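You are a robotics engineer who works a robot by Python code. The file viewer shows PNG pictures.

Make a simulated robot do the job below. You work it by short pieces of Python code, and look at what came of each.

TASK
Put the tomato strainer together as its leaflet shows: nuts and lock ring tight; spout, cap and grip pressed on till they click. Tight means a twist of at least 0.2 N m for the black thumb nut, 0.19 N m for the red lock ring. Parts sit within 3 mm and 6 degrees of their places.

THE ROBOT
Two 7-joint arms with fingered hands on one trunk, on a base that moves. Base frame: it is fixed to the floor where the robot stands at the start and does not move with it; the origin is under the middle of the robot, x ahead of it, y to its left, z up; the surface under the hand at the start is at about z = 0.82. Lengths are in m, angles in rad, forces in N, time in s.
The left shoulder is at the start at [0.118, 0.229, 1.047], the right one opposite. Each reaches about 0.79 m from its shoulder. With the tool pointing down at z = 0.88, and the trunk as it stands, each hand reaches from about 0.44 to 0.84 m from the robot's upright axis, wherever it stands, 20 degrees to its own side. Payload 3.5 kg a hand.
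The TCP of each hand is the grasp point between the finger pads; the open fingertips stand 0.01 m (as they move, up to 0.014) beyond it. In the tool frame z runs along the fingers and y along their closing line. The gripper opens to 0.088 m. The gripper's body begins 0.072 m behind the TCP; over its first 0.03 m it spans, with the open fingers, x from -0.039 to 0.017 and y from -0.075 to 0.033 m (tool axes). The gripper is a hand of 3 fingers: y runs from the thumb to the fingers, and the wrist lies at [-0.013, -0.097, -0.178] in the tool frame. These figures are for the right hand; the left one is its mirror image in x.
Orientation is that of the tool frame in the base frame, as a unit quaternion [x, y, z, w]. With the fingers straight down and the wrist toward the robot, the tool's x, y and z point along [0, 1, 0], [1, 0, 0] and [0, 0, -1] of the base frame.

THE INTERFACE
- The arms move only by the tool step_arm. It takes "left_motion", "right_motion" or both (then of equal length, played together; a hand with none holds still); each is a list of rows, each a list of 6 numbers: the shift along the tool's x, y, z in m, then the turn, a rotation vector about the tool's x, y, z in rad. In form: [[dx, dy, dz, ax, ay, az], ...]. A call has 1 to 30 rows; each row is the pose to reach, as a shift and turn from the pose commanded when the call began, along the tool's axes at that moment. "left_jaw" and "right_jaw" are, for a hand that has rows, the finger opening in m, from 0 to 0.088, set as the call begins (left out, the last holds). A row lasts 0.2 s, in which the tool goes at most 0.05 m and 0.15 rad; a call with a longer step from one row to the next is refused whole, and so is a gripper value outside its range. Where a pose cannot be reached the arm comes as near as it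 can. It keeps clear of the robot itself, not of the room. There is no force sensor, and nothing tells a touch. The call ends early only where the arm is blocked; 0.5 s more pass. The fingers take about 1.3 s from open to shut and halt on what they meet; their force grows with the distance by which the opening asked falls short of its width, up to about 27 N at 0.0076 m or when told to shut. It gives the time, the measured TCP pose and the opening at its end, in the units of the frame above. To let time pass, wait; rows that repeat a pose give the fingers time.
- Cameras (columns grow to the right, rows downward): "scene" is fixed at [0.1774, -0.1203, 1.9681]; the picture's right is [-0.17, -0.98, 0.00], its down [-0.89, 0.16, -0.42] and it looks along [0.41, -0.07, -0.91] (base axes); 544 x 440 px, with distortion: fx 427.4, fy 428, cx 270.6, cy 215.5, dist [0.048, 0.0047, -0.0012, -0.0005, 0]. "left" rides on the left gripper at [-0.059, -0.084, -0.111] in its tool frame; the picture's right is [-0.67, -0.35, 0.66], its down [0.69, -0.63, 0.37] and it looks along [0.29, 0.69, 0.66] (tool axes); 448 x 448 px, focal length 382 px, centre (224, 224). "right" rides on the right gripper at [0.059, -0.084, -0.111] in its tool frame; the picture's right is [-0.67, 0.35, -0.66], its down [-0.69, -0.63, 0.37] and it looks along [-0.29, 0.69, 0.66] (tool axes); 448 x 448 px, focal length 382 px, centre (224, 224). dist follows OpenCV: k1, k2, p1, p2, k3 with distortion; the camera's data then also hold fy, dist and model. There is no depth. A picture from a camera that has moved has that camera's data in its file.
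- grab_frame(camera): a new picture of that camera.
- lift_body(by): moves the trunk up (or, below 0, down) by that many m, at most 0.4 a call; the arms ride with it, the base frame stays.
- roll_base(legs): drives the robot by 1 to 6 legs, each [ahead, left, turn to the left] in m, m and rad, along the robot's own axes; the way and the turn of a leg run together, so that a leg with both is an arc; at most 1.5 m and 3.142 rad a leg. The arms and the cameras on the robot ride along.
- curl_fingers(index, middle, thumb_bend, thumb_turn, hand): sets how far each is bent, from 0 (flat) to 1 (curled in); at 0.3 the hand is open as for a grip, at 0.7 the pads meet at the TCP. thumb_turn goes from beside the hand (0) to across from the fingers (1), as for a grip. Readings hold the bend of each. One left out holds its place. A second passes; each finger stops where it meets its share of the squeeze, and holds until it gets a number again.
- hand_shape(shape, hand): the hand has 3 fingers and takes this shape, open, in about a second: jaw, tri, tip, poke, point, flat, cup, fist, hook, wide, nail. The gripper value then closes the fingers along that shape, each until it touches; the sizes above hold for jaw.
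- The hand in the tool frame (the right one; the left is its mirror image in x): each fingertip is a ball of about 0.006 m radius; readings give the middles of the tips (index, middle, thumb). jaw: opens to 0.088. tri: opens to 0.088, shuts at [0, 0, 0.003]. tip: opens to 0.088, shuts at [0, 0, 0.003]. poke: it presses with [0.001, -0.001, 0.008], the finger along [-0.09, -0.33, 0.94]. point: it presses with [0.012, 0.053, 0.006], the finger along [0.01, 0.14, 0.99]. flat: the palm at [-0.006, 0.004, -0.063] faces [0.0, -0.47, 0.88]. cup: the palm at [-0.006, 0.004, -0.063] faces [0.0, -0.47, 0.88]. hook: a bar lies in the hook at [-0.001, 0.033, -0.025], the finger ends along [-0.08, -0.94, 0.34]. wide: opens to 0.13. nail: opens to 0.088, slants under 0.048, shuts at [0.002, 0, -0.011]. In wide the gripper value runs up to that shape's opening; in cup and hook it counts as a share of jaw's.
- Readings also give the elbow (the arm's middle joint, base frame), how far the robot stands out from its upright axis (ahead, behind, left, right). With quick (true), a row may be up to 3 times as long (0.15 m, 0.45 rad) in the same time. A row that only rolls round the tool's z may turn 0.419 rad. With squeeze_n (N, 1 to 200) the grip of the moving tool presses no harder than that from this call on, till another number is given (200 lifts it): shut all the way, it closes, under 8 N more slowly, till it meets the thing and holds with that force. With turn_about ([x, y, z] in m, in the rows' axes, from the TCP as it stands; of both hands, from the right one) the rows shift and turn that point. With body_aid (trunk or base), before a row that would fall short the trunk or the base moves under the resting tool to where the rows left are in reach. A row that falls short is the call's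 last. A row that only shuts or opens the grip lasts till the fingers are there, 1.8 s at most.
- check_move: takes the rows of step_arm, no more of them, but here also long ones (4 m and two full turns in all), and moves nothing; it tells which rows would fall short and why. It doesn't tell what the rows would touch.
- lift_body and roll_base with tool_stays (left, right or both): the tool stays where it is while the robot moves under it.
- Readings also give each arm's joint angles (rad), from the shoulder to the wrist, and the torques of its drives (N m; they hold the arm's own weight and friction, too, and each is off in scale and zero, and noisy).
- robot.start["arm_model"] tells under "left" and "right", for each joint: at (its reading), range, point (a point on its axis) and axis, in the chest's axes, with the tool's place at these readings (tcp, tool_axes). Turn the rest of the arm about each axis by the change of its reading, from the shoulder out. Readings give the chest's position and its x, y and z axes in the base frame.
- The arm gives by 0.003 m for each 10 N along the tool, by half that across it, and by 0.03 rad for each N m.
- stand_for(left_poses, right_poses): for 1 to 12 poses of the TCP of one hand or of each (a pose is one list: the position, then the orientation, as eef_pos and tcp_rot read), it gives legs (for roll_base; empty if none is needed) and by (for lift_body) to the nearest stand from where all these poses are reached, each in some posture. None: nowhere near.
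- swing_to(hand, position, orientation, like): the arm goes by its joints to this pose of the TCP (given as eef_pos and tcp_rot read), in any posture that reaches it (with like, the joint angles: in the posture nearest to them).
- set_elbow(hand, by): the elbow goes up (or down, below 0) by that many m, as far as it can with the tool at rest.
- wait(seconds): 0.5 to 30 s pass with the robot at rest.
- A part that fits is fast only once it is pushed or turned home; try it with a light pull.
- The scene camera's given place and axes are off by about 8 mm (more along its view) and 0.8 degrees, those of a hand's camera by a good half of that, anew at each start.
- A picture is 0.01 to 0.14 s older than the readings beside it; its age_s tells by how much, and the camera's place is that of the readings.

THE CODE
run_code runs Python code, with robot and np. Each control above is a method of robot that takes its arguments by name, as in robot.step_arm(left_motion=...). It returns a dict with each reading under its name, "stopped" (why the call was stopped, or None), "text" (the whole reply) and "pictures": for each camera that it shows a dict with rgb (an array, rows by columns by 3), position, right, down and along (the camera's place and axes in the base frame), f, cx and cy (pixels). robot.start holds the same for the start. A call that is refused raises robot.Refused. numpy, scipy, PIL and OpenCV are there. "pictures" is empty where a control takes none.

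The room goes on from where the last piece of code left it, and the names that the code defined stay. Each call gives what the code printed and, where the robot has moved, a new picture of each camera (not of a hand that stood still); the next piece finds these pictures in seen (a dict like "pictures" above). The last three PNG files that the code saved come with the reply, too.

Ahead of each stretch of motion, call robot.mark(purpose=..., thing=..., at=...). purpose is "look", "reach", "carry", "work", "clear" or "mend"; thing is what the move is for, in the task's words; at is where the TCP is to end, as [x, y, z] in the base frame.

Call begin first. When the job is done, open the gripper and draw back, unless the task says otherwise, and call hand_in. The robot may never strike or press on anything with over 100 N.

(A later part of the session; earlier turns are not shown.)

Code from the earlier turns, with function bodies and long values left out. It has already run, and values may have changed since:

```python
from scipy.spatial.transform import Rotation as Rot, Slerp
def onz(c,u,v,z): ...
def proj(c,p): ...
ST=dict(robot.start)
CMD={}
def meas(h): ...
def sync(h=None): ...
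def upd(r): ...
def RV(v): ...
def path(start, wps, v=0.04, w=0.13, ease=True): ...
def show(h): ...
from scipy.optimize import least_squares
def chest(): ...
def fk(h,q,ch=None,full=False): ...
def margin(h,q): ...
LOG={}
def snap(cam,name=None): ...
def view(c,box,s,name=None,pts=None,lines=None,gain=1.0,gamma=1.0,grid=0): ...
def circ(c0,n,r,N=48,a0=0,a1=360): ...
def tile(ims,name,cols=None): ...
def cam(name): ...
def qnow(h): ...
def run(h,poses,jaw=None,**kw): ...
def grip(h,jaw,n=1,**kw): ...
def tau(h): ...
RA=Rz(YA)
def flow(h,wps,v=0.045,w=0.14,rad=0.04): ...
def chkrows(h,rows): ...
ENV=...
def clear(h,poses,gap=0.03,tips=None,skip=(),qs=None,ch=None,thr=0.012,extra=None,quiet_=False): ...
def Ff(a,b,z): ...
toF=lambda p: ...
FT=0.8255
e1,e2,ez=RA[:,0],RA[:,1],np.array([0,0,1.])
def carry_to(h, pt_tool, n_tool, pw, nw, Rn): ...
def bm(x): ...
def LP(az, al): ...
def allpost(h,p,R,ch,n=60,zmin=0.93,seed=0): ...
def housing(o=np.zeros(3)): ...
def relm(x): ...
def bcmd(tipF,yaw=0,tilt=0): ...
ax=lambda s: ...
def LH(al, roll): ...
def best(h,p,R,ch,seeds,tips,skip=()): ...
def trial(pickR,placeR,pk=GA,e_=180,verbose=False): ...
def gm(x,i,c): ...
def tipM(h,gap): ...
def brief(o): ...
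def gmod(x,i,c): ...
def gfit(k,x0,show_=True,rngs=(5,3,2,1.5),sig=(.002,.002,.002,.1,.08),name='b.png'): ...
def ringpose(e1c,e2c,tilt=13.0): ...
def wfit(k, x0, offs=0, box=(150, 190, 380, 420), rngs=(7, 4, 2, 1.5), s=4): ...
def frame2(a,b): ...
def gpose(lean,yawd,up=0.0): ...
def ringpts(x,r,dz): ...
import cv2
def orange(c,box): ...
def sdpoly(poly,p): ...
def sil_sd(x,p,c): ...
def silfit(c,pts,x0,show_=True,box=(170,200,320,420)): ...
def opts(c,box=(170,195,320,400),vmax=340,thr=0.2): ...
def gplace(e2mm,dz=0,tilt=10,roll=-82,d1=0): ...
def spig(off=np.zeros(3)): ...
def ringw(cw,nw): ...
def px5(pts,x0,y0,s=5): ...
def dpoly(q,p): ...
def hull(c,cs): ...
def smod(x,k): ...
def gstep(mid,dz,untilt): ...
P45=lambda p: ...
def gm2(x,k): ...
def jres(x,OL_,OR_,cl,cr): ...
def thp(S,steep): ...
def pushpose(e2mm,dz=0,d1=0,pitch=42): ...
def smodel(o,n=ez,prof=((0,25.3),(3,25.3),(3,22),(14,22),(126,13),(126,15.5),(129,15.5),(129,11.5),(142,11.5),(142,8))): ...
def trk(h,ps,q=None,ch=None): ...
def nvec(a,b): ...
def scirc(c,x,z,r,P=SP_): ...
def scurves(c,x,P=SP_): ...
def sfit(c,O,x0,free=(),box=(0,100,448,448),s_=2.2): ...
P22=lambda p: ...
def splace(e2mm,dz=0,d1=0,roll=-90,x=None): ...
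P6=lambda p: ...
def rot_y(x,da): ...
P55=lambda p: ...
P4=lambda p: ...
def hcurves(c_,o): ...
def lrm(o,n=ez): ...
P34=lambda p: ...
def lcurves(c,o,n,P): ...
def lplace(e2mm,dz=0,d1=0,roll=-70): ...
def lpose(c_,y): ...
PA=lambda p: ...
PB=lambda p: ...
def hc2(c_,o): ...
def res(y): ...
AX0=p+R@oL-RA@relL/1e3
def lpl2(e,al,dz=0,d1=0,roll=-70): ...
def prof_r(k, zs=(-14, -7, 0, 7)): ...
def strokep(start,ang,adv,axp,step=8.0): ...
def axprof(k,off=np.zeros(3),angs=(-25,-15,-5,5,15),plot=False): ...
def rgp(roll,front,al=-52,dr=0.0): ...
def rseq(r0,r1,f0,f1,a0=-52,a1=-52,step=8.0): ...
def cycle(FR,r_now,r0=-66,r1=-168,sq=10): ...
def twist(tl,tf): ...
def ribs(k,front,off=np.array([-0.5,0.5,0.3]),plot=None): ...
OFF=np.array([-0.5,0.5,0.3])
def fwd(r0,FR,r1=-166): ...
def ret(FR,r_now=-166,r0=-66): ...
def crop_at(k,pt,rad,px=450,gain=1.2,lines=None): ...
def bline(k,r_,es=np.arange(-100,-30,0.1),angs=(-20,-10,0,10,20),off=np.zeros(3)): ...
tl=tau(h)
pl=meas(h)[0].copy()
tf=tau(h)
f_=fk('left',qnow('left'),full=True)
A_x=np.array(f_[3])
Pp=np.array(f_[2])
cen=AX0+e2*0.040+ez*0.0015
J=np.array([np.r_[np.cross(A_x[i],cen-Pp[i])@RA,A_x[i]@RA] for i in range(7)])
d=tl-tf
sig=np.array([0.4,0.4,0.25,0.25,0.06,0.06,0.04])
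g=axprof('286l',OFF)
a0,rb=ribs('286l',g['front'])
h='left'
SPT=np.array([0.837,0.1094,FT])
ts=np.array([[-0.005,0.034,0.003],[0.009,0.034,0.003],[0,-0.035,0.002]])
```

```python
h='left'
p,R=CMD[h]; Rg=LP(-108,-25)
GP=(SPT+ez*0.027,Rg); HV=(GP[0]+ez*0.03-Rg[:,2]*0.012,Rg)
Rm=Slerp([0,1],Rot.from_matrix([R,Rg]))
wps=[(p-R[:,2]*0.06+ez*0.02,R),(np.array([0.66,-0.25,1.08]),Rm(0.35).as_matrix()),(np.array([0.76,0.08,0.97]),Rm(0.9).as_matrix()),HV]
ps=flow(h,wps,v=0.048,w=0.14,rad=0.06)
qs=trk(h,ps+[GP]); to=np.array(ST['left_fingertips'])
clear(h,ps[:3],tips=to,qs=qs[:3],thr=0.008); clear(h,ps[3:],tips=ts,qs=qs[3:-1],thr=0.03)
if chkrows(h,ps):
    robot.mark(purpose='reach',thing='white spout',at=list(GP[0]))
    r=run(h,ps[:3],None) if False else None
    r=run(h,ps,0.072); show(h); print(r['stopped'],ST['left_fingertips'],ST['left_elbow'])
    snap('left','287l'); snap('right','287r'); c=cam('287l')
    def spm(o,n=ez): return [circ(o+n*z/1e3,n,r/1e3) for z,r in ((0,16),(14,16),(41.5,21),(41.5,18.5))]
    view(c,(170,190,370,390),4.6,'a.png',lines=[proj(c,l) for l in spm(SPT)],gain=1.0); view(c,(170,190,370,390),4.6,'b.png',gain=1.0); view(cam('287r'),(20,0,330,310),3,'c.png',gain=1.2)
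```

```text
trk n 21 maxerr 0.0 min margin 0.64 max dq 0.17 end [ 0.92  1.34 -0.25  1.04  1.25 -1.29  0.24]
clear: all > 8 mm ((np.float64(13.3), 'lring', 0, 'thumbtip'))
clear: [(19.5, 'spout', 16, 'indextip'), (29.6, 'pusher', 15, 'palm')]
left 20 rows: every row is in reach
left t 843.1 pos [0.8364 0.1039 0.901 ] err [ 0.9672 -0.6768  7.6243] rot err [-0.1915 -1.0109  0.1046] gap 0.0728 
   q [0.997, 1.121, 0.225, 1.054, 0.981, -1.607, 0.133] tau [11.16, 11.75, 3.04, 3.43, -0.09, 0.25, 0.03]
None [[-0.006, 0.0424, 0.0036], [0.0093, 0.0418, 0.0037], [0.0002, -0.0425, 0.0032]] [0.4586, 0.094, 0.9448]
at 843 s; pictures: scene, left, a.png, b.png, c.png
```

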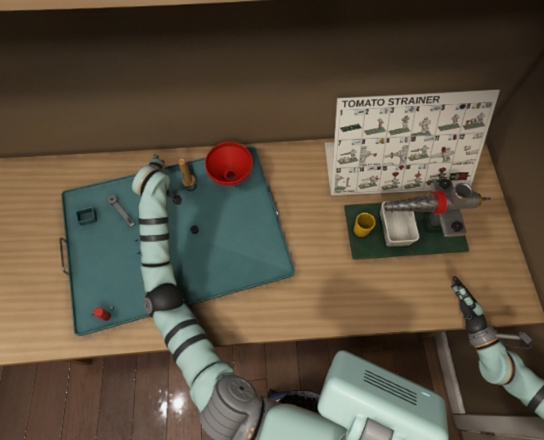

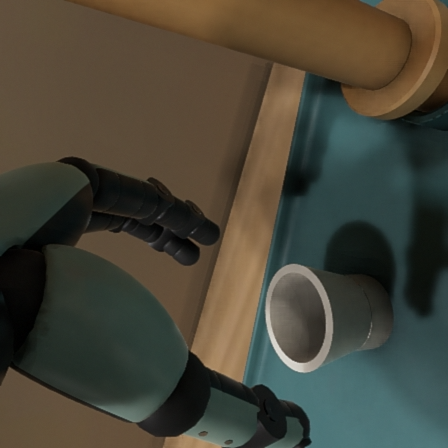

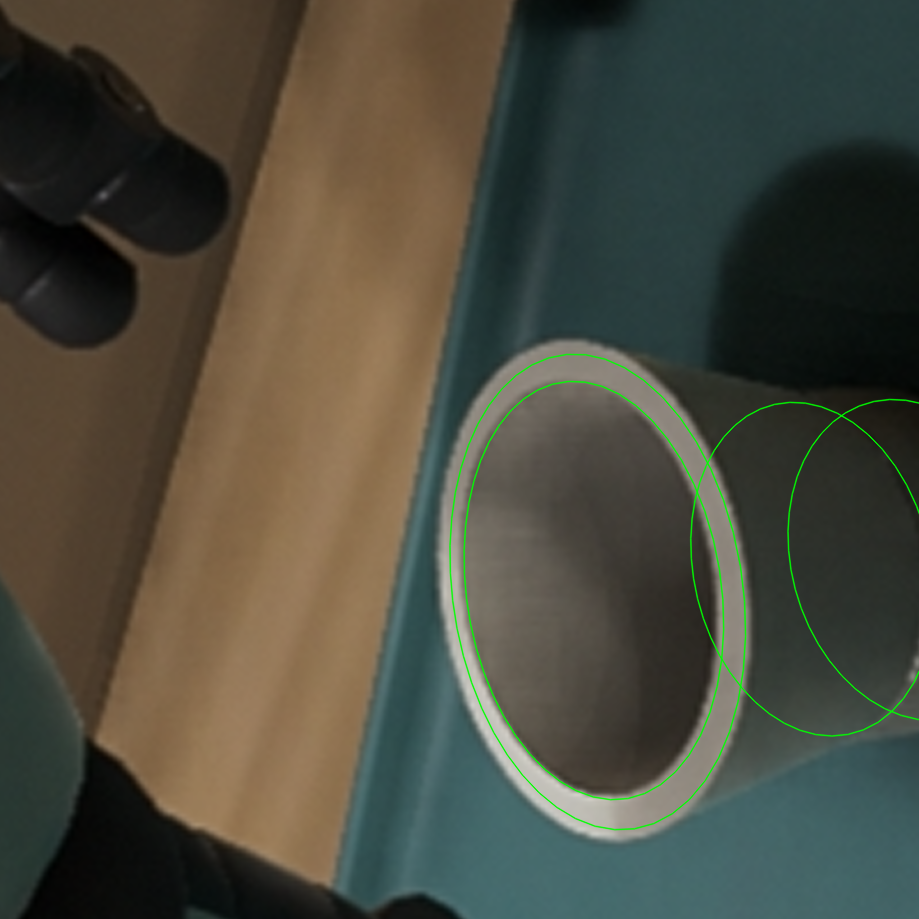

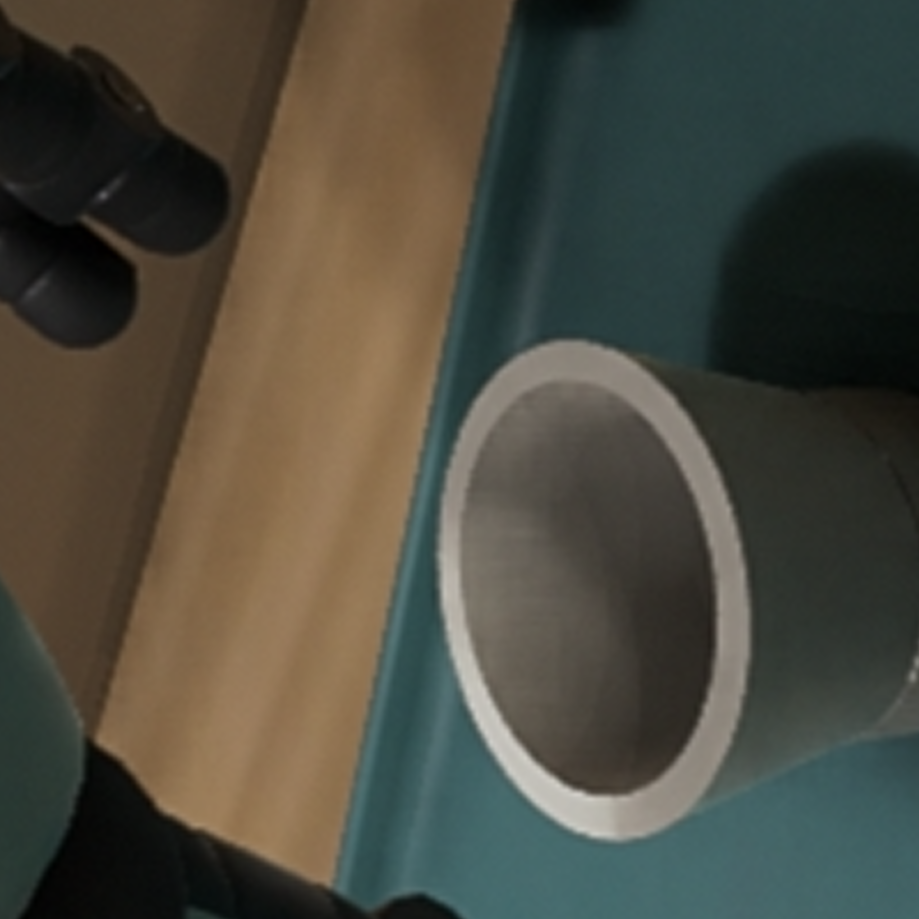

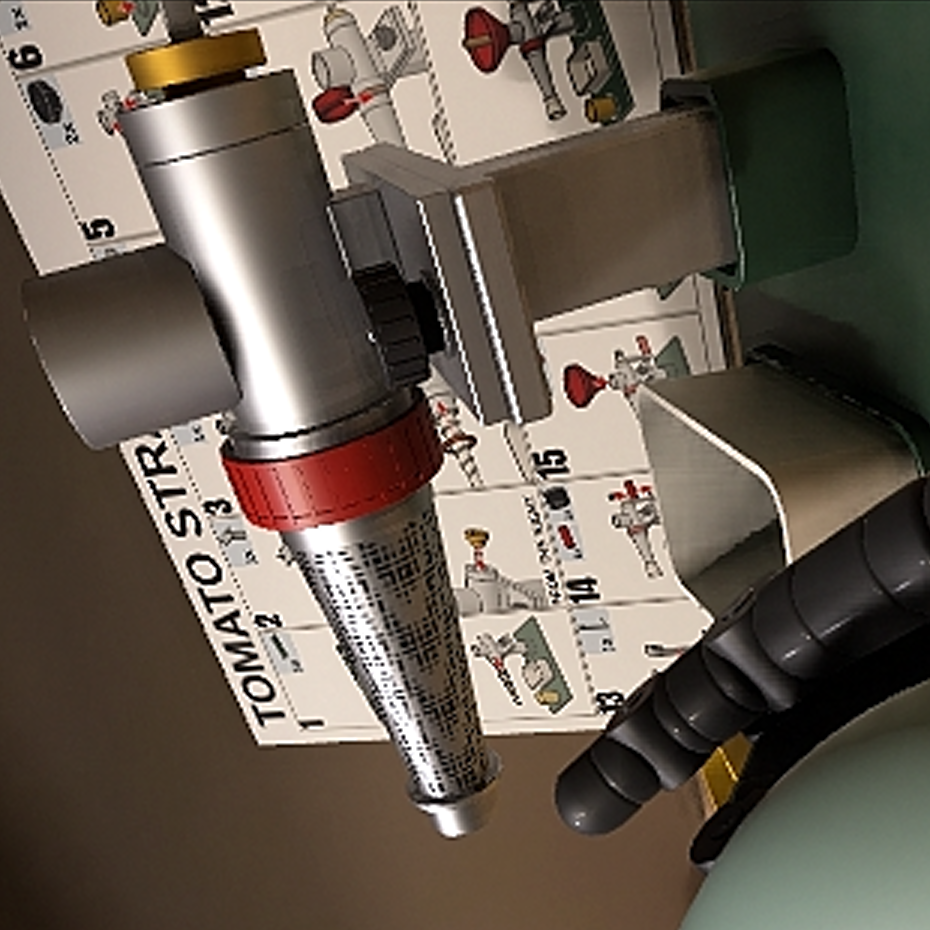

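```python
sync('left')
view(c,(255,250,405,385),6.5,'b.png',gain=1.9)
PA=lambda p:px5(p,170,190,4.6)
SPP=dict(rt=22.,ri=18.5,H=41.5,rn=16.3,hn=14.,rb=16.3)
def spcurves(c,o,n,P):
    C=lambda z,r:circ(o-n*z/1e3,n,r/1e3,N=96)
    return dict(top=proj(c,C(P['H'],P['rt'])),inn=proj(c,C(P['H'],P['ri'])),cone=hull(c,[C(P['hn'],P['rn']),C(P['H'],P['rt'])]),neck=hull(c,[C(0,P['rb']),C(P['hn'],P['rb'])]),gr=proj(c,C(P['hn'],P['rb'])))
O1=dict(top=PA([(438,540),(455,440),(505,365),(570,338),(640,365),(705,450),(745,580),(745,710),(695,810),(620,842),(545,810),(470,690)]),inn=PA([(460,560),(478,450),(530,392),(590,382),(660,440),(705,540),(716,640),(690,745),(610,795),(530,755),(478,660)]),cone=PA([(690,370),(780,386),(720,800),(850,740)]))
c0=cam('250l'); P34=lambda p:px5(p,170,170,3.4)
O2=dict(top=P34([(108,272),(123,237),(160,290),(190,400),(186,471),(143,422),(115,345)]),cone=P34([(165,229),(262,225),(205,461),(305,405)]),neck=P34([(295,216),(330,207),(360,230),(335,396),(360,389)]),gr=P34([(277,229),(305,280),(322,350),(318,392)]))
def res(y):
    P=dict(rt=y[5],ri=y[6],H=y[7],rn=y[8],hn=y[9],rb=y[10])
    K=spcurves(c,SPT+y[:3]/1e3,-ez,P); o=[dpoly(K[k],p_) for k,p_ in O1.items()]
    K=spcurves(c0,SPT+np.r_[y[3:5],0]/1e3,-ez,P); o+=[dpoly(K[k],p_) for k,p_ in O2.items()]
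    return np.r_[np.concatenate(o),y[2]/1.0*0.5,(y[3:5]-y[:2])/1.5*0.5]
s=least_squares(res,np.array([0.1,0.1,0.1,0.1,0.1,22,18.5,41.5,16.3,14,16.3]),diff_step=1e-3); y=s.x; print(y.round(2),np.std(s.fun).round(2),(np.sqrt(np.diag(np.linalg.inv(s.jac.T@s.jac)))*0.5).round(2))
SPP=dict(rt=y[5],ri=y[6],H=y[7],rn=y[8],hn=y[9],rb=y[10]); SPT2=SPT+y[:3]/1e3
view(c,(255,250,405,385),6.5,'a.png',gain=1.9,lines=list(spcurves(c,SPT2,-ez,SPP).values()))
```

```text
[ 1.3   0.72  0.21  1.66  1.46 22.35 18.53 40.61 16.9  13.75 16.98] 0.52 [0.67 0.5  0.59 0.81 0.31 0.15 0.14 0.23 0.17 0.32 0.19]
at 843 s; pictures: b.png, a.png
```

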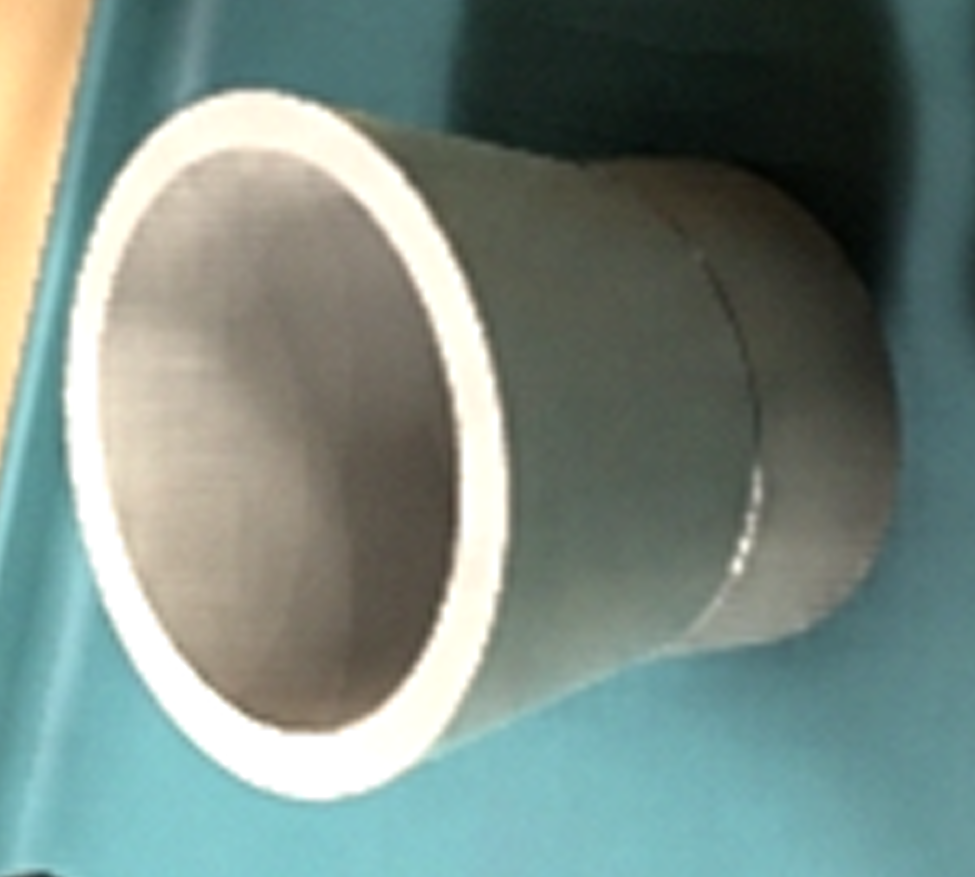

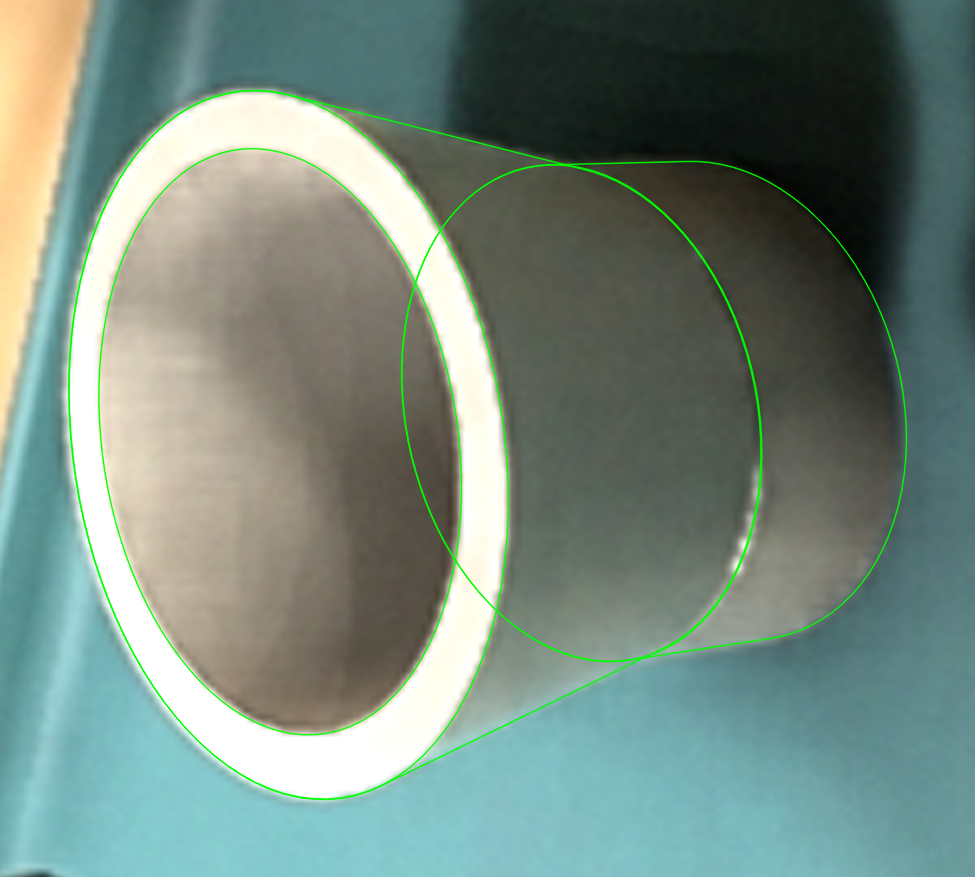

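```python
h='left'
pT,RT=c['tool']; p,R=CMD[h]
lat=np.array([np.cos(np.radians(25)),0,np.sin(np.radians(25))])
tgt=(p+(SPT2+ez*0.0155-(pT+RT@(lat*0.0021))),R)
mid=(tgt[0]+ez*0.02,R)
ps=path(CMD[h],[mid,tgt],v=0.016)
clear(h,ps,tips=np.array(ST['left_fingertips']),thr=0.02)
r=run(h,ps,0.064); show(h)
r=grip(h,0.0,squeeze_n=20)
snap('left','288l'); c=cam('288l')
view(c,(130,200,330,400),4.6,'a.png',gain=1.6,lines=list(spcurves(c,SPT2,-ez,SPP).values()))
```

```text
clear: [(4.5, 'tray', 4, 'indextip'), (8.0, 'table', 4, 'indextip'), (11.3, 'spout', 4, 'thumbtip'), (18.4, 'rimfar', 4, 'middletip')]
left t 844.8 pos [0.8365 0.1063 0.8373] err [-1.1592 -1.8243 -3.9046] rot err [0. 0. 0.] gap 0.0633 
   q [0.874, 1.072, 0.227, 1.061, 0.93, -1.456, 0.11] tau [10.52, 12.79, 3.5, 3.4, -0.07, 0.27, 0.01]
left t 846.7 pos [0.8366 0.1063 0.8373] err [-1.0592 -1.8243 -3.9046] rot err [0. 0. 0.] gap 0.0279 
   q [0.874, 1.072, 0.227, 1.061, 0.93, -1.456, 0.11] tau [9.97, 12.5, 3.41, 3.29, -0.03, 0.18, 0.02]
tips [[-0.0049, 0.0168, 0.0025], [0.0099, 0.0183, 0.0027], [0.0001, -0.0221, 0.0026]] bend [0.6, 0.59, 0.55, 1.0]
at 847 s; pictures: scene, left, a.png
```

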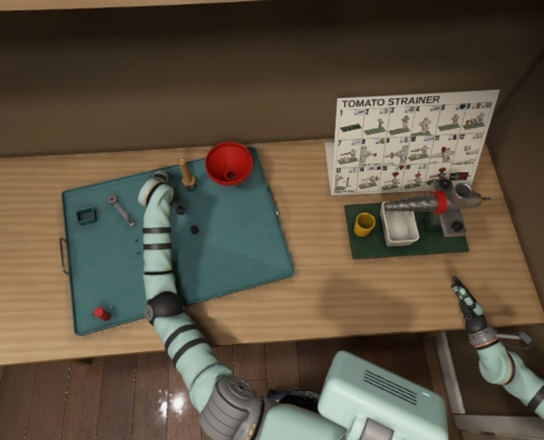

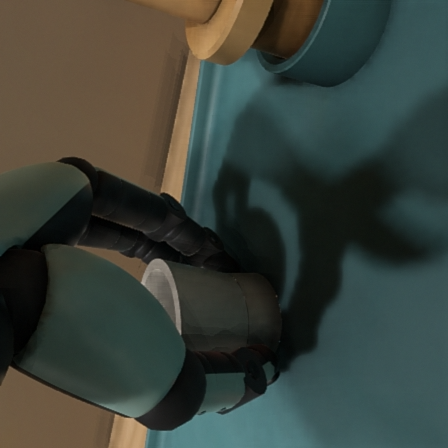

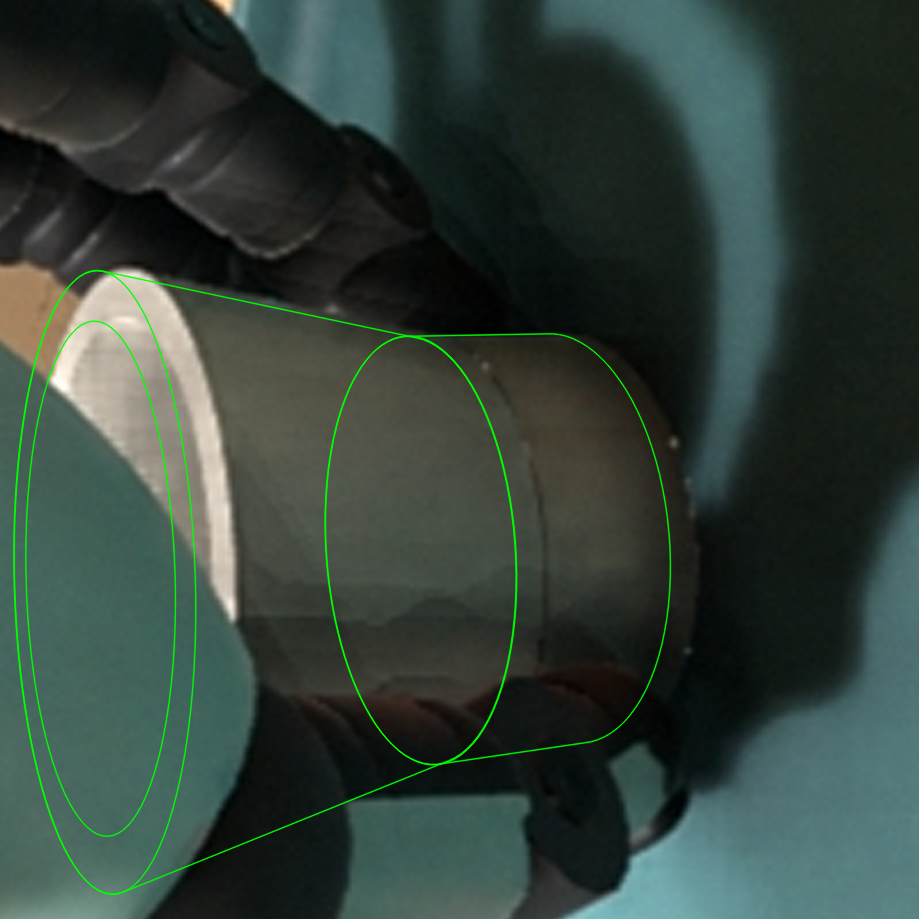

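```python
h='left'
PA=lambda p:px5(p,130,200,4.6)
O=dict(top=PA([(55,370),(85,295),(130,268),(175,305),(215,420),(234,540),(237,615)]),inn=PA([(72,385),(100,335),(135,320),(175,375),(203,470),(213,570)]),cone=PA([(200,285),(320,310),(420,331)]),neck=PA([(520,330),(600,340),(650,400),(688,490),(697,560),(688,650)]),gr=PA([(485,365),(523,440),(545,550),(543,650)]))
def res(y):
    K=spcurves(c,*lpose(c,y),SPP); return np.concatenate([dpoly(K[k],p_) for k,p_ in O.items()])
s=least_squares(res,np.array([-5,-1,15,-25,0.1]),diff_step=1e-3); xP=s.x; print(xP.round(2),np.std(s.fun).round(2),(np.sqrt(np.diag(np.linalg.inv(s.jac.T@s.jac)))*0.5).round(2))
ENV.pop('spout',None)
def pplace(e,dz=0,d1=0,roll=-65,x=None):
    x=xP if x is None else x
    return carry_to(h,x[:3]/1e3,nvec(*np.radians(x[3:5])),Ff(d1,e,33+dz),-e2,LH(-25,roll))
A0=pplace(192,-1); p,R=CMD[h]
Rm=Slerp([0,1],Rot.from_matrix([R,A0[1]]))
wps=[(p+ez*0.075+np.array([-0.02,0,0]),R),(np.array([0.72,0.0,1.02]),Rm(0.22).as_matrix()),(np.array([0.65,-0.25,1.02]),Rm(0.7).as_matrix()),(A0[0]+e2*0.05,Rm(0.97).as_matrix()),A0]
ps=flow(h,wps,v=0.042,w=0.125,rad=0.05)
tj=np.array(ST['left_fingertips'])
qs=trk(h,ps+[pplace(155)]); clear(h,ps,tips=tj,qs=qs[:len(ps)],thr=0.035); print([round(fk(h,q,full=True)[2][3][2],3) for q in qs])
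print(chkrows(h,ps+[pplace(155)]))
```

```text
[ -2.21   0.04  13.96 -24.39   0.29] 0.43 [0.14 0.27 0.25 0.21 0.21]
trk n 20 maxerr 0.0 min margin 0.61 max dq 0.23 end [ 1.47  0.75 -0.62  1.59  1.38 -1.32  2.39]
clear: [(24.4, 'stip', 18, 'indextip'), (26.2, 'pusher', 3, 'index'), (27.3, 'tray', 0, 'indextip'), (27.8, 'auger', 18, 'indextip'), (30.8, 'table', 0, 'indextip'), (32.8, 'rimnear', 0, 'upper')]
[np.float64(0.922), np.float64(0.935), np.float64(0.944), np.float64(0.953), np.float64(0.969), np.float64(0.993), np.float64(1.017), np.float64(1.031), np.float64(1.037), np.float64(1.039), np.float64(1.038), np.float64(1.034), np.float64(1.027), np.float64(1.017), np.float64(1.005), np.float64(0.991), np.float64(0.977), np.float64(0.967), np.float64(0.963), np.float64(0.964)]
left 20 rows: every row is in reach
True
at 847 s; pictures: scene
```

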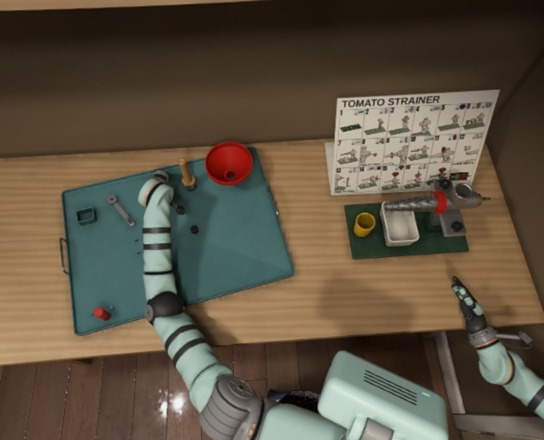

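```python
h='left'
robot.mark(purpose='carry',thing='white spout',at=list(pplace(157.5)[0]))
r=run(h,ps,None); show(h); print(r['stopped'],ST['left_fingertips'],ST['left_elbow'])
snap('left','289l'); snap('right','289r'); cl=c=cam('289l'); cr=cam('289r')
view(c,(130,190,400,400),3.6,'a.png',gain=1.1,lines=list(spcurves(c,*lpose(c,xP),SPP).values())); view(c,(130,190,400,400),3.6,'b.png',gain=1.1); view(cr,(130,230,230,350),8,'c.png',gain=1.3)
```

```text
STOPPED: stopped in row 19 (left hand): the arm was blocked; the commanded pose is now the measured one
t: 852.3
left_eef_pos: [0.595, -0.4631, 0.994]
left_tcp_rot: [0.535, 0.637, -0.508, 0.224]
left_finger_gap: 0.0242
left_shape: jaw
left_bend: [0.61, 0.6, 0.56, 1.0]
left_fingertips: [[-0.0054, 0.0153, 0.0035], [0.0085, 0.017, 0.0037], [-0.0002, -0.0207, 0.0014]]
left_joint angles: [1.299, 0.625, -0.297, 1.682, 1.365, -1.597, 2.325]
left_joint torques: [13.87, 4.54, 4.42, 1.98, -0.2, 0.4, -0.04]
left_elbow: [0.4777, -0.0768, 0.9117]
right_eef_pos: [0.3631, -0.6056, 0.9832]
right_tcp_rot: [0.426, -0.081, 0.64, -0.634]
right_finger_gap: 0.0242
right_shape: tip
right_bend: [0.58, 0.93, 0.58, 1.0]
right_fingertips: [[0.0002, 0.0185, 0.004], [-0.0071, -0.004, -0.0396], [-0.0001, -0.0186, 0.0018]]
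right_joint angles: [1.162, 1.649, -1.22, 2.299, -1.094, -0.66, -0.745]
right_joint torques: [5.23, 8.27, 4.08, 0.6, -0.31, -0.51, 0.0]
right_elbow: [-0.0724, -0.7533, 1.046]
left joints allow a turn about the tool's z of: [1.047, -0.698]
trunk travel left (down, up): [-0.111, 0.343]
robot x, y, heading: [-0.0164, -0.1906, -0.496]
stands out: [0.709, 0.246, 0.408, 0.594]
chest position: [0.0363, -0.2214, 1.0219]
chest axes: [[0.8378, -0.4513, -0.3074], [0.4746, 0.8802, 0.0011], [0.2701, -0.1468, 0.9516]]
stopped in row 19 (left hand): the arm was blocked; the commanded pose is now the measured one
left t 852.3 pos [ 0.595  -0.4631  0.994 ] err [0. 0. 0.] rot err [0. 0. 0.] gap 0.0242 
   q [1.299, 0.625, -0.297, 1.682, 1.365, -1.597, 2.325] tau [13.87, 4.54, 4.42, 1.98, -0.2, 0.4, -0.04]
stopped in row 19 (left hand): the arm was blocked; the commanded pose is now the measured one [[-0.0054, 0.0153, 0.0035], [0.0085, 0.017, 0.0037], [-0.0002, -0.0207, 0.0014]] [0.4777, -0.0768, 0.9117]
at 852 s; pictures: scene, left, a.png, b.png, c.png
```

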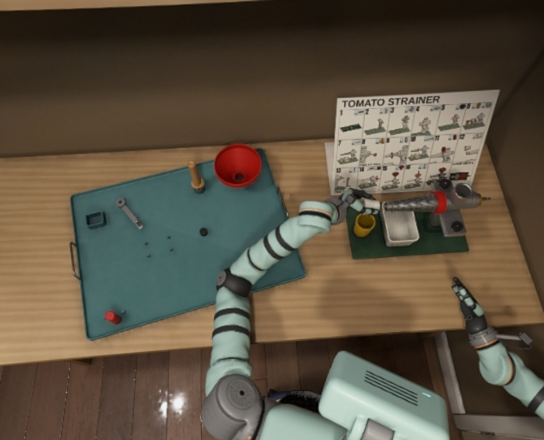

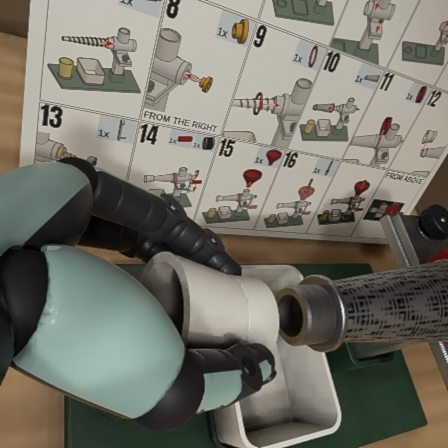

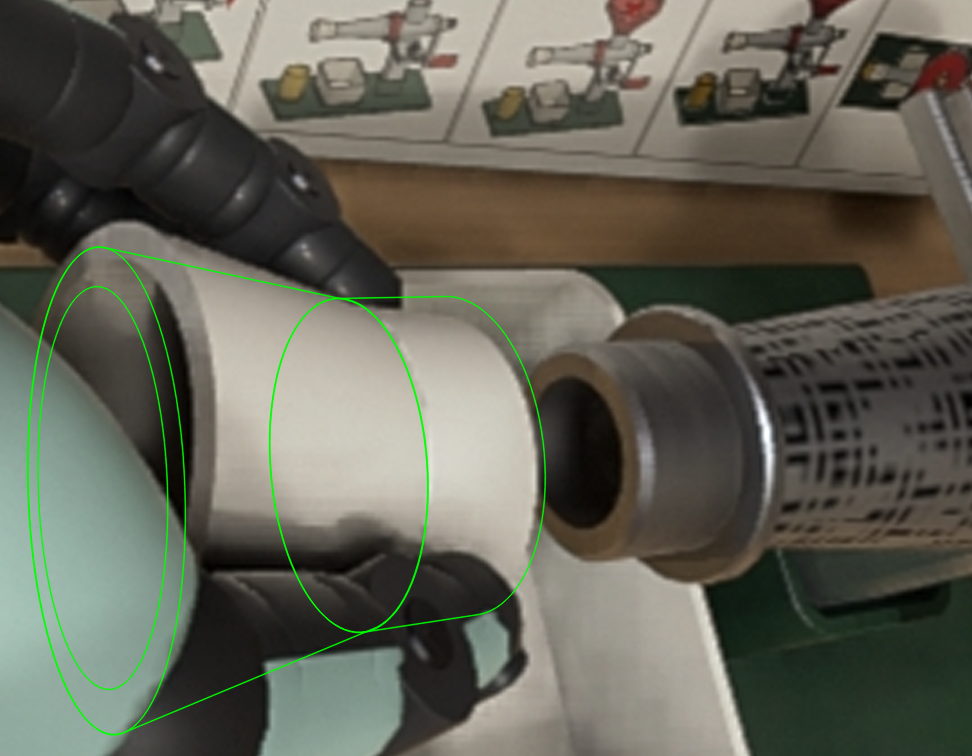

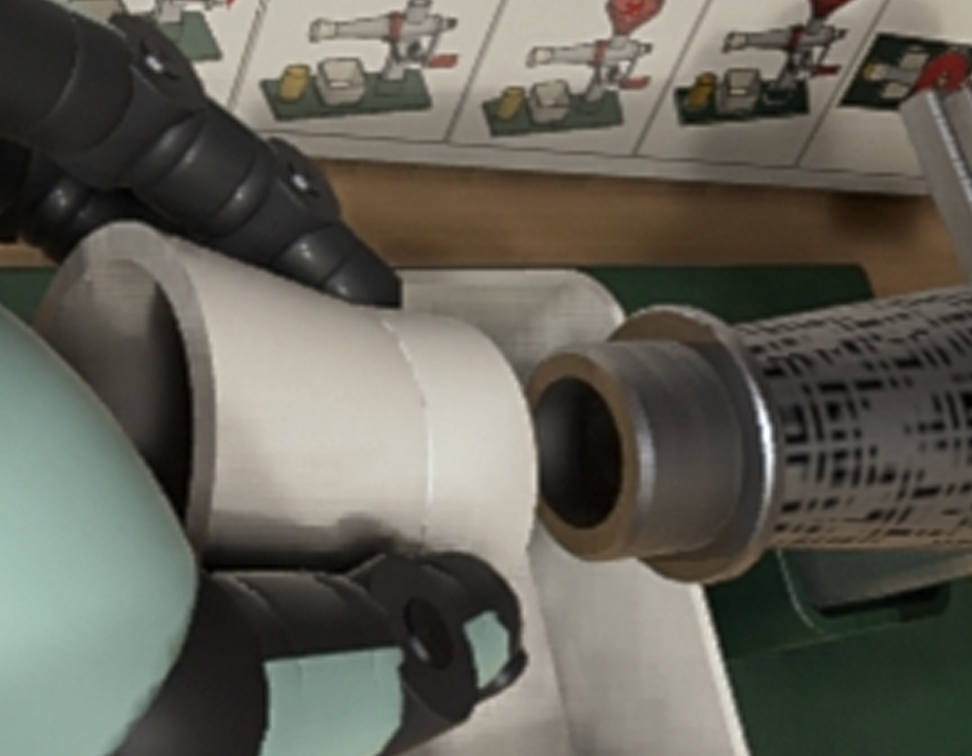

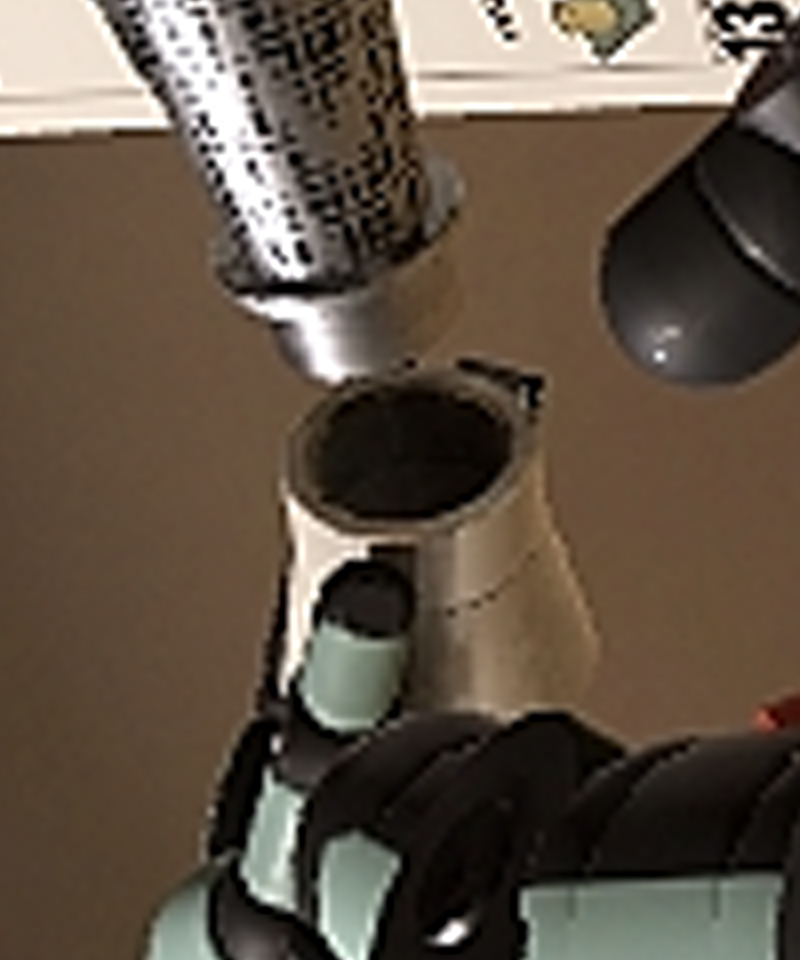

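```python
h='left'
robot.mark(purpose='mend',thing='white spout',at=list(meas(h)[0]))
r=robot.set_elbow(hand='left',by=0.1); upd(r); print(r['stopped'],ST['left_elbow']); show(h)
snap('left','290l'); snap('right','290r'); snap('scene','290s')
tile([view(cam(k),(50,130,320,350),3.2,None,gain=1.2,grid=20) for k in ('281s','290s')],'a.png',cols=2)
```

```text
None [0.504, -0.0183, 1.0119]
left t 853.5 pos [ 0.5951 -0.4626  0.9934] err [ 0.1  0.5 -0.6] rot err [ 0.1226  0.146  -0.1164] gap 0.024 
   q [1.559, 1.002, -0.853, 1.698, 1.471, -1.098, 2.412] tau [14.08, 4.63, 6.67, -0.08, -0.14, 0.25, -0.09]
at 854 s; pictures: scene, a.png
```

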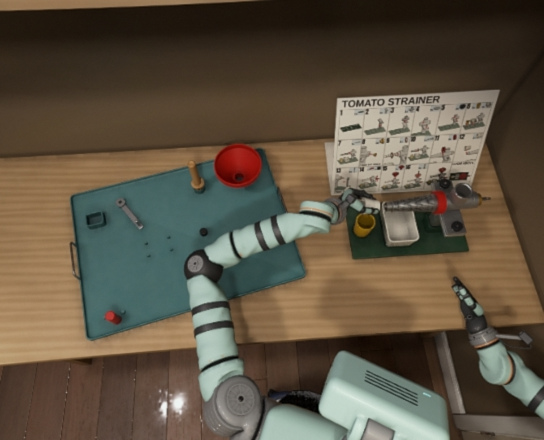

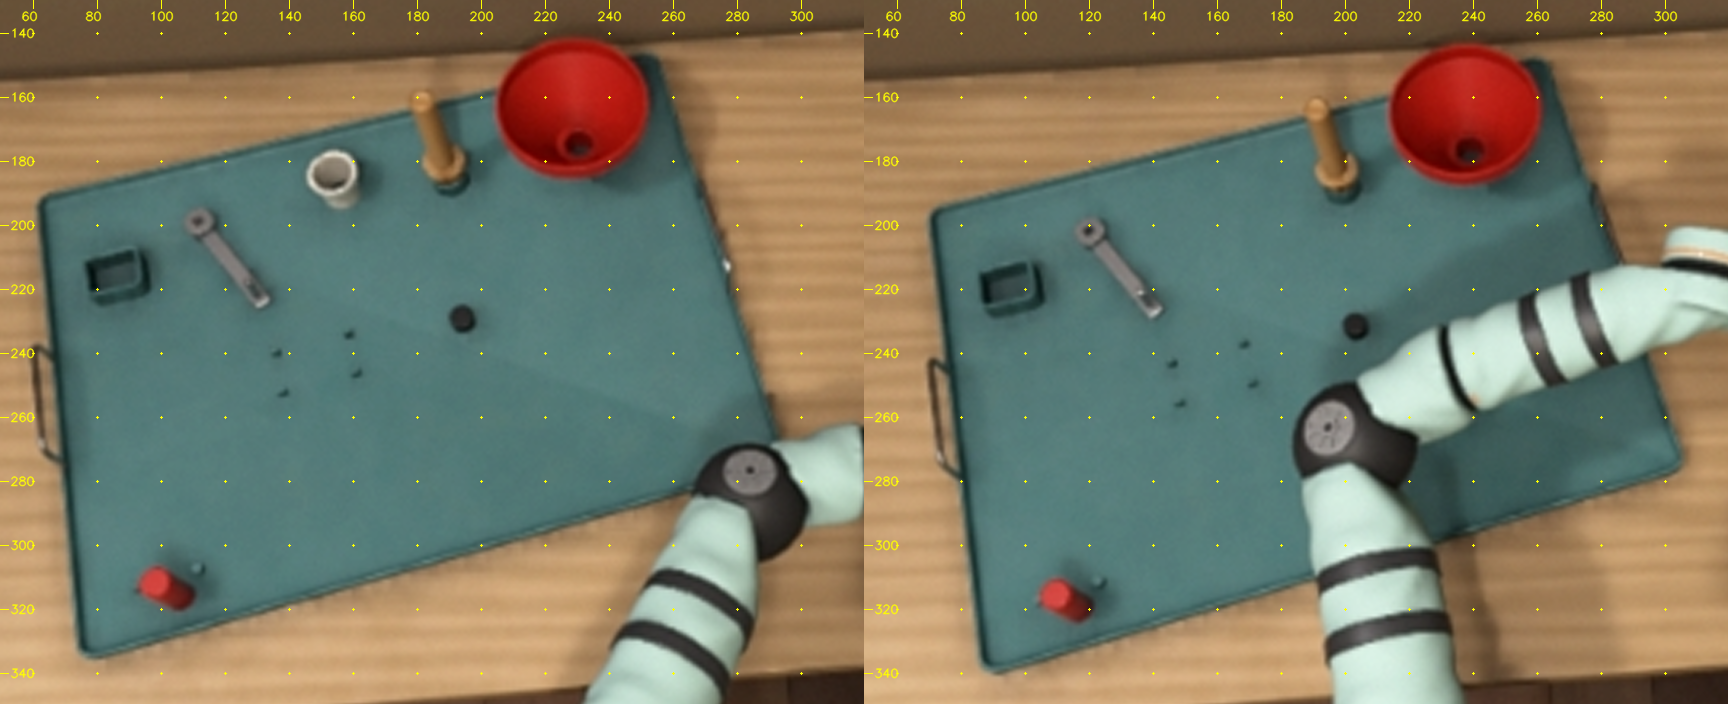

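```python
def track_pt(k0,k1,uv,r=7,s=18):
    a=cam(k0)['rgb'].astype(np.float32); b=cam(k1)['rgb'].astype(np.float32); u,v=int(round(uv[0])),int(round(uv[1]))
    up=lambda x:cv2.resize(x,None,fx=6,fy=6,interpolation=cv2.INTER_CUBIC)
    T=up(a[v-r:v+r+1,u-r:u+r+1]); I=up(b[v-r-s:v+r+s+1,u-r-s:u+r+s+1]); m=cv2.matchTemplate(I,T,cv2.TM_CCOEFF_NORMED); j=np.unravel_index(m.argmax(),m.shape)
    return np.array([u,v]),np.array([u+j[1]/6-s,v+j[0]/6-s]),m.max()
def trayshift(k0,k1,pts):
    A0_,B0_=[],[]
    for uv,z in pts:
        a,b,q=track_pt(k0,k1,uv); pa=onz(cam(k0),*a,z); pb=onz(cam(k1),*b,z); print(uv,round(float(q),2),((pb-pa)[:2]*1e3).round(1))
        if q>0.8: A0_.append(pa[:2]); B0_.append(pb[:2])
    A0_=np.array(A0_); B0_=np.array(B0_); ca,cb=A0_.mean(0),B0_.mean(0); a=A0_-ca; b=B0_-cb
    th=np.arctan2((a[:,0]*b[:,1]-a[:,1]*b[:,0]).sum(),(a*b).sum()); Q=RV(ez*th)
    return lambda p:Q@(np.array(p,float)-np.r_[ca,0])+np.r_[cb,0],np.degrees(th)
print([k for k in LOG if k.endswith('s')][:5])
TS_,th=trayshift('281s','290s',[((65,194),0.84),((78,332),0.84),((86,216),0.85),((112,199),0.84),((194,229),0.84),((255,150),0.84),((101,313),0.86),((62,240),0.85)])
print(th,'centre shift',(TS_([0.68,0.07,0])-np.array([0.68,0.07,0]))*1e3,'corners',[np.linalg.norm(TS_(p)-np.array(p)).round(4) for p in ([0.43,0.32,0],[0.5,-0.23,0],[0.9,-0.2,0],[0.85,0.38,0])])
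ks0=[k for k in LOG if k.endswith('s')][0]
_,th0=trayshift(ks0,'290s',[((65,194),0.84),((78,332),0.84),((255,150),0.84),((62,240),0.85)]); print(ks0,th0)
for k in ['tray','rimfar','rimleft','rimright','rimnear','handleR','handleL','holder','pusher','pushcollar','hopper','hoprim','hopstem','cap','grip','crank','crankhub','crankpin','post00','post01','post10','post11']:
    e=list(ENV[k])
    if e[0]=='c': e[1]=TS_(e[1]); e[2]=TS_(e[2])
    else: e[1]=TS_(e[1]); e[2]=RV(ez*np.radians(th))@np.array(e[2])
    ENV[k]=tuple(e)
print({k:np.round(ENV[k][1],4).tolist() for k in ('pusher','hopper','cap','grip','crankhub','crankpin')})
```

```text
['0s', '1s', '2s', '3s', '4s']
(65, 194) 0.98 [-18.1 -24.7]
(78, 332) 0.98 [-17.3 -29.5]
(86, 216) 0.95 [-16.9 -24.8]
(112, 199) 0.97 [-14.4 -23.6]
(194, 229) 0.96 [-12.7 -25.4]
(255, 150) 0.96 [ -9.1 -24.9]
(101, 313) 0.99 [-15.  -28.2]
(62, 240) 0.97 [-18.3 -27. ]
0.7533629639152625 centre shift [-13.3352 -26.4604   0.    ] corners [np.float64(0.0341), np.float64(0.0303), np.float64(0.0255), np.float64(0.0299)]
(65, 194) 0.69 [-31.7 -29.5]
(78, 332) 0.63 [-14.7 -29.1]
(255, 150) 0.96 [ -9.1 -24.9]
(62, 240) 0.97 [-18.3 -27. ]
0s 0.872368595461533
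{'pusher': [0.8185, -0.0165, 0.82], 'hopper': [0.826, -0.144, 0.858], 'cap': [0.6714, -0.0144, 0.82], 'grip': [0.4671, 0.2409, 0.82], 'crankhub': [0.8069, 0.2154, 0.82], 'crankpin': [0.727, 0.1673, 0.82]}
at 854 s; pictures: none, as the robot has not moved
```

```python
cl=c=cam('290l'); cr=cam('290r')
view(c,(130,235,360,370),4.4,'b.png',gain=1.1); view(cr,(140,240,220,330),10,'c.png',gain=1.4)
```

```text
at 854 s; pictures: b.png, c.png
```

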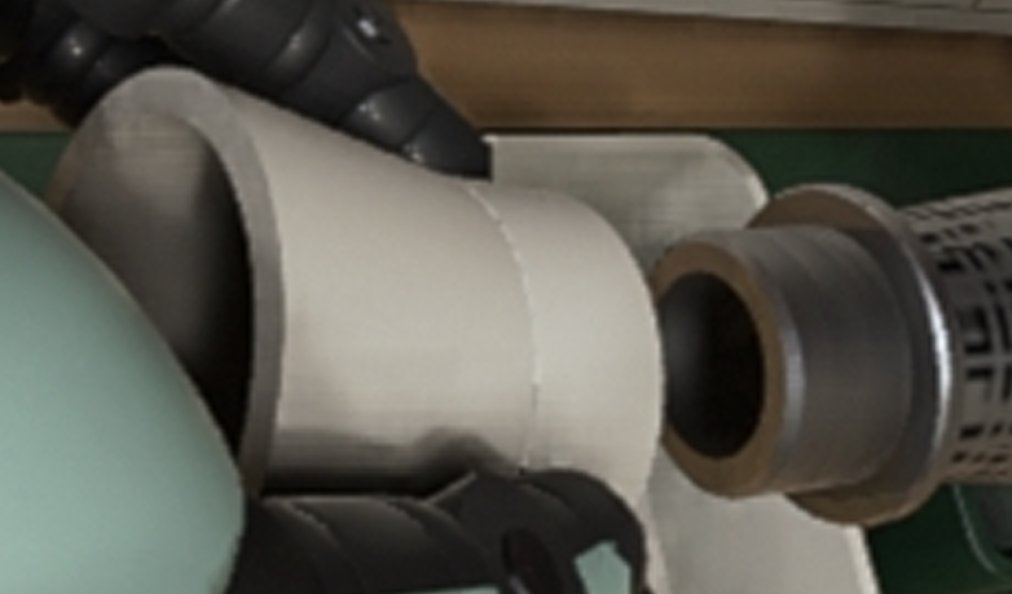

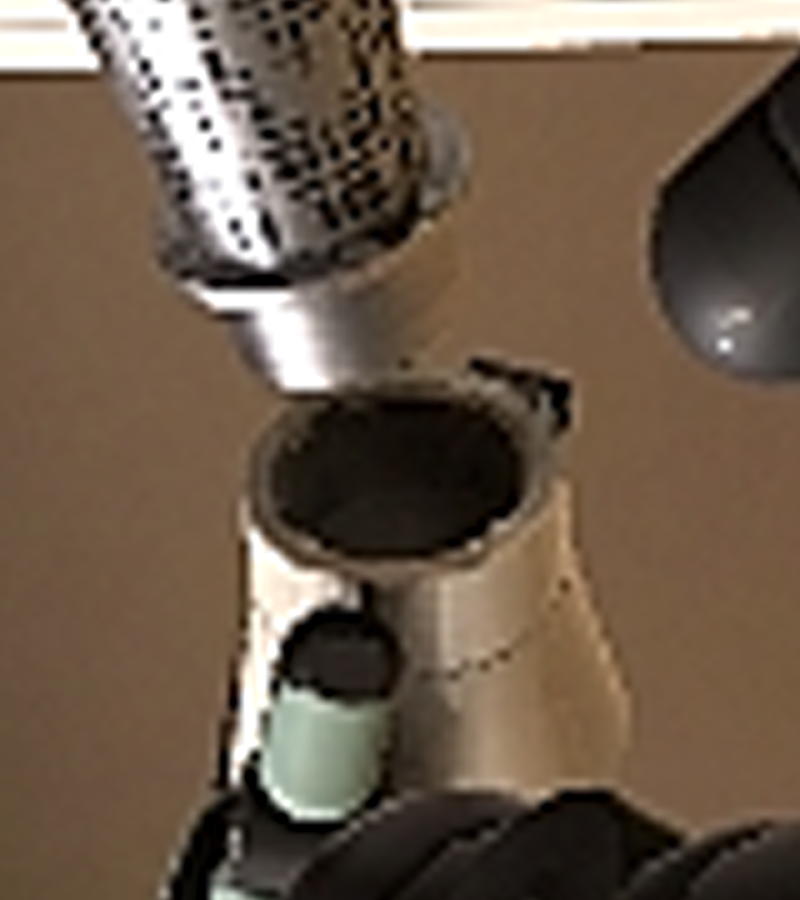

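```python
PA=lambda p:px5(p,130,235,4.4); PB=lambda p:px5(p,140,240,10)
OLp=dict(top=PA([(52,180),(95,105),(165,65),(225,100),(268,190),(286,310),(280,420),(265,490)]),inn=PA([(65,205),(100,135),(150,112),(205,145),(242,230),(254,330),(243,440)]),cone=PA([(260,100),(350,140),(430,170)]),neck=PA([(520,188),(570,197),(625,245),(657,320),(664,400),(652,470)]),gr=PA([(475,188),(515,250),(535,340),(533,430)]))
OLt=dict(end=PA([(660,265),(695,242),(745,265),(775,330),(781,400),(765,465),(725,495),(680,470)]),bore=PA([(665,305),(700,272),(740,300),(765,380),(750,438),(715,458),(675,420)]),tip=PA([(740,229),(820,224),(770,494),(830,487)]),bead=PA([(755,218),(810,184),(870,197),(915,260),(947,370),(945,460),(915,510),(860,526),(800,503)]),ju=PA([(860,245),(895,300),(912,380),(900,445)]))
ORp=dict(face=PB([(247,490),(275,425),(350,388),(440,378),(520,400),(555,450),(520,530),(400,577),(300,555)]),bore=PB([(272,490),(300,435),(400,402),(490,415),(527,460),(490,530),(400,560),(310,540)]),cone=PB([(580,560),(610,640),(630,700)]),gr=PB([(440,675),(500,655),(560,600)]))
ORt=dict(bead=PB([(160,240),(178,285),(462,125),(470,170)]),tip=PB([(232,330),(262,378),(300,393)]),cone=PB([(80,20),(160,190),(400,20),(418,100)]))
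def tcurves(c_,o,rt=12.0):
    C=lambda e,r:circ(Ff(0,e,33)+RA@o/1e3,e2,r/1e3,N=96)
    return dict(end=proj(c_,C(171.5,rt-0.8)),bore=proj(c_,C(171.5,8.3)),tip=hull(c_,[C(170.7,rt),C(157.5,rt)]),bead=hull(c_,[C(157.5,16),C(155,16)]),ju=proj(c_,C(157.5,rt)),cone=hull(c_,[C(58,22.8),C(155.5,12.1)]))
def spc2(c_,o_,n_,rbore=13.0):
    K=spcurves(c_,o_,n_,SPP); K['face']=proj(c_,circ(o_,n_,(SPP['rb']-0.3)/1e3,N=96)); K['bore']=proj(c_,circ(o_,n_,rbore/1e3,N=96)); return K
def spjoint(y0,OLp,OLt,ORp,ORt):
    def res(y):
        o_,n_=lpose(cl,y); K=spc2(cl,o_,n_); o=[dpoly(K[k],p_) for k,p_ in OLp.items()]
        K=tcurves(cl,y[5:8],y[12]); o+=[dpoly(K[k],p_) for k,p_ in OLt.items()]
        K=spc2(cr,o_+RA@(y[8:11]-y[5:8])/1e3,n_,y[11]); o+=[dpoly(K[k],p_) for k,p_ in ORp.items()]
        K=tcurves(cr,y[8:11],y[12]); o+=[dpoly(K[k],p_) for k,p_ in ORt.items()]
        return np.r_[np.concatenate(o),(y[8]-0.5)/2*0.5,(y[11]-14)/2,(y[12]-12)/1]
    s=least_squares(res,y0,diff_step=1e-3,loss='soft_l1',f_scale=0.7); y=s.x; print(y.round(2),np.std(s.fun).round(2),(np.sqrt(np.diag(np.linalg.inv(s.jac.T@s.jac)))*0.5).round(2))
    o_,n_=lpose(cl,y); rel_=toF(o_)-y[5:8]-[0,0,33]; print('spout vs tip',rel_.round(2),(RA.T@n_).round(3))
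    view(cl,(130,235,360,370),4.4,'a.png',gain=1.1,lines=list(spc2(cl,o_,n_).values())+list(tcurves(cl,y[5:8],y[12]).values())); view(cr,(140,240,220,330),10,'c.png',gain=1.4,lines=list(spc2(cr,o_+RA@(y[8:11]-y[5:8])/1e3,n_,y[11]).values())+list(tcurves(cr,y[8:11],y[12]).values()))
    nn=nvec(*np.radians(y[3:5])); print('tips radial',[round(np.linalg.norm(np.cross(t-y[:3]/1e3,nn))*1e3,1) for t in cl['tips']],'height',[round(-(t-y[:3]/1e3)@nn*1e3,1) for t in cl['tips']])
    return y,rel_,RA.T@n_
yP,relP,nP=spjoint(np.array([0,0,14,-8,0.1,0.1,0.1,0.1,0.5,1,0.1,14,12]),OLp,OLt,ORp,ORt)
```

```text
[  0.54  -0.92  13.3  -13.67  -0.03  -3.03   3.01  -2.54  -0.17   6.46  -0.82  13.42  12.48] 0.72 [0.16 0.31 0.37 0.23 0.23 0.11 0.38 0.44 1.65 1.34 0.17 0.27 0.09]
spout vs tip [ -0.13 192.26   0.75] [-0.069 -0.981 -0.179]
tips radial [np.float64(18.1), np.float64(18.7), np.float64(20.0)] height [np.float64(8.1), np.float64(11.2), np.float64(11.1)]
at 854 s; pictures: a.png, c.png
```

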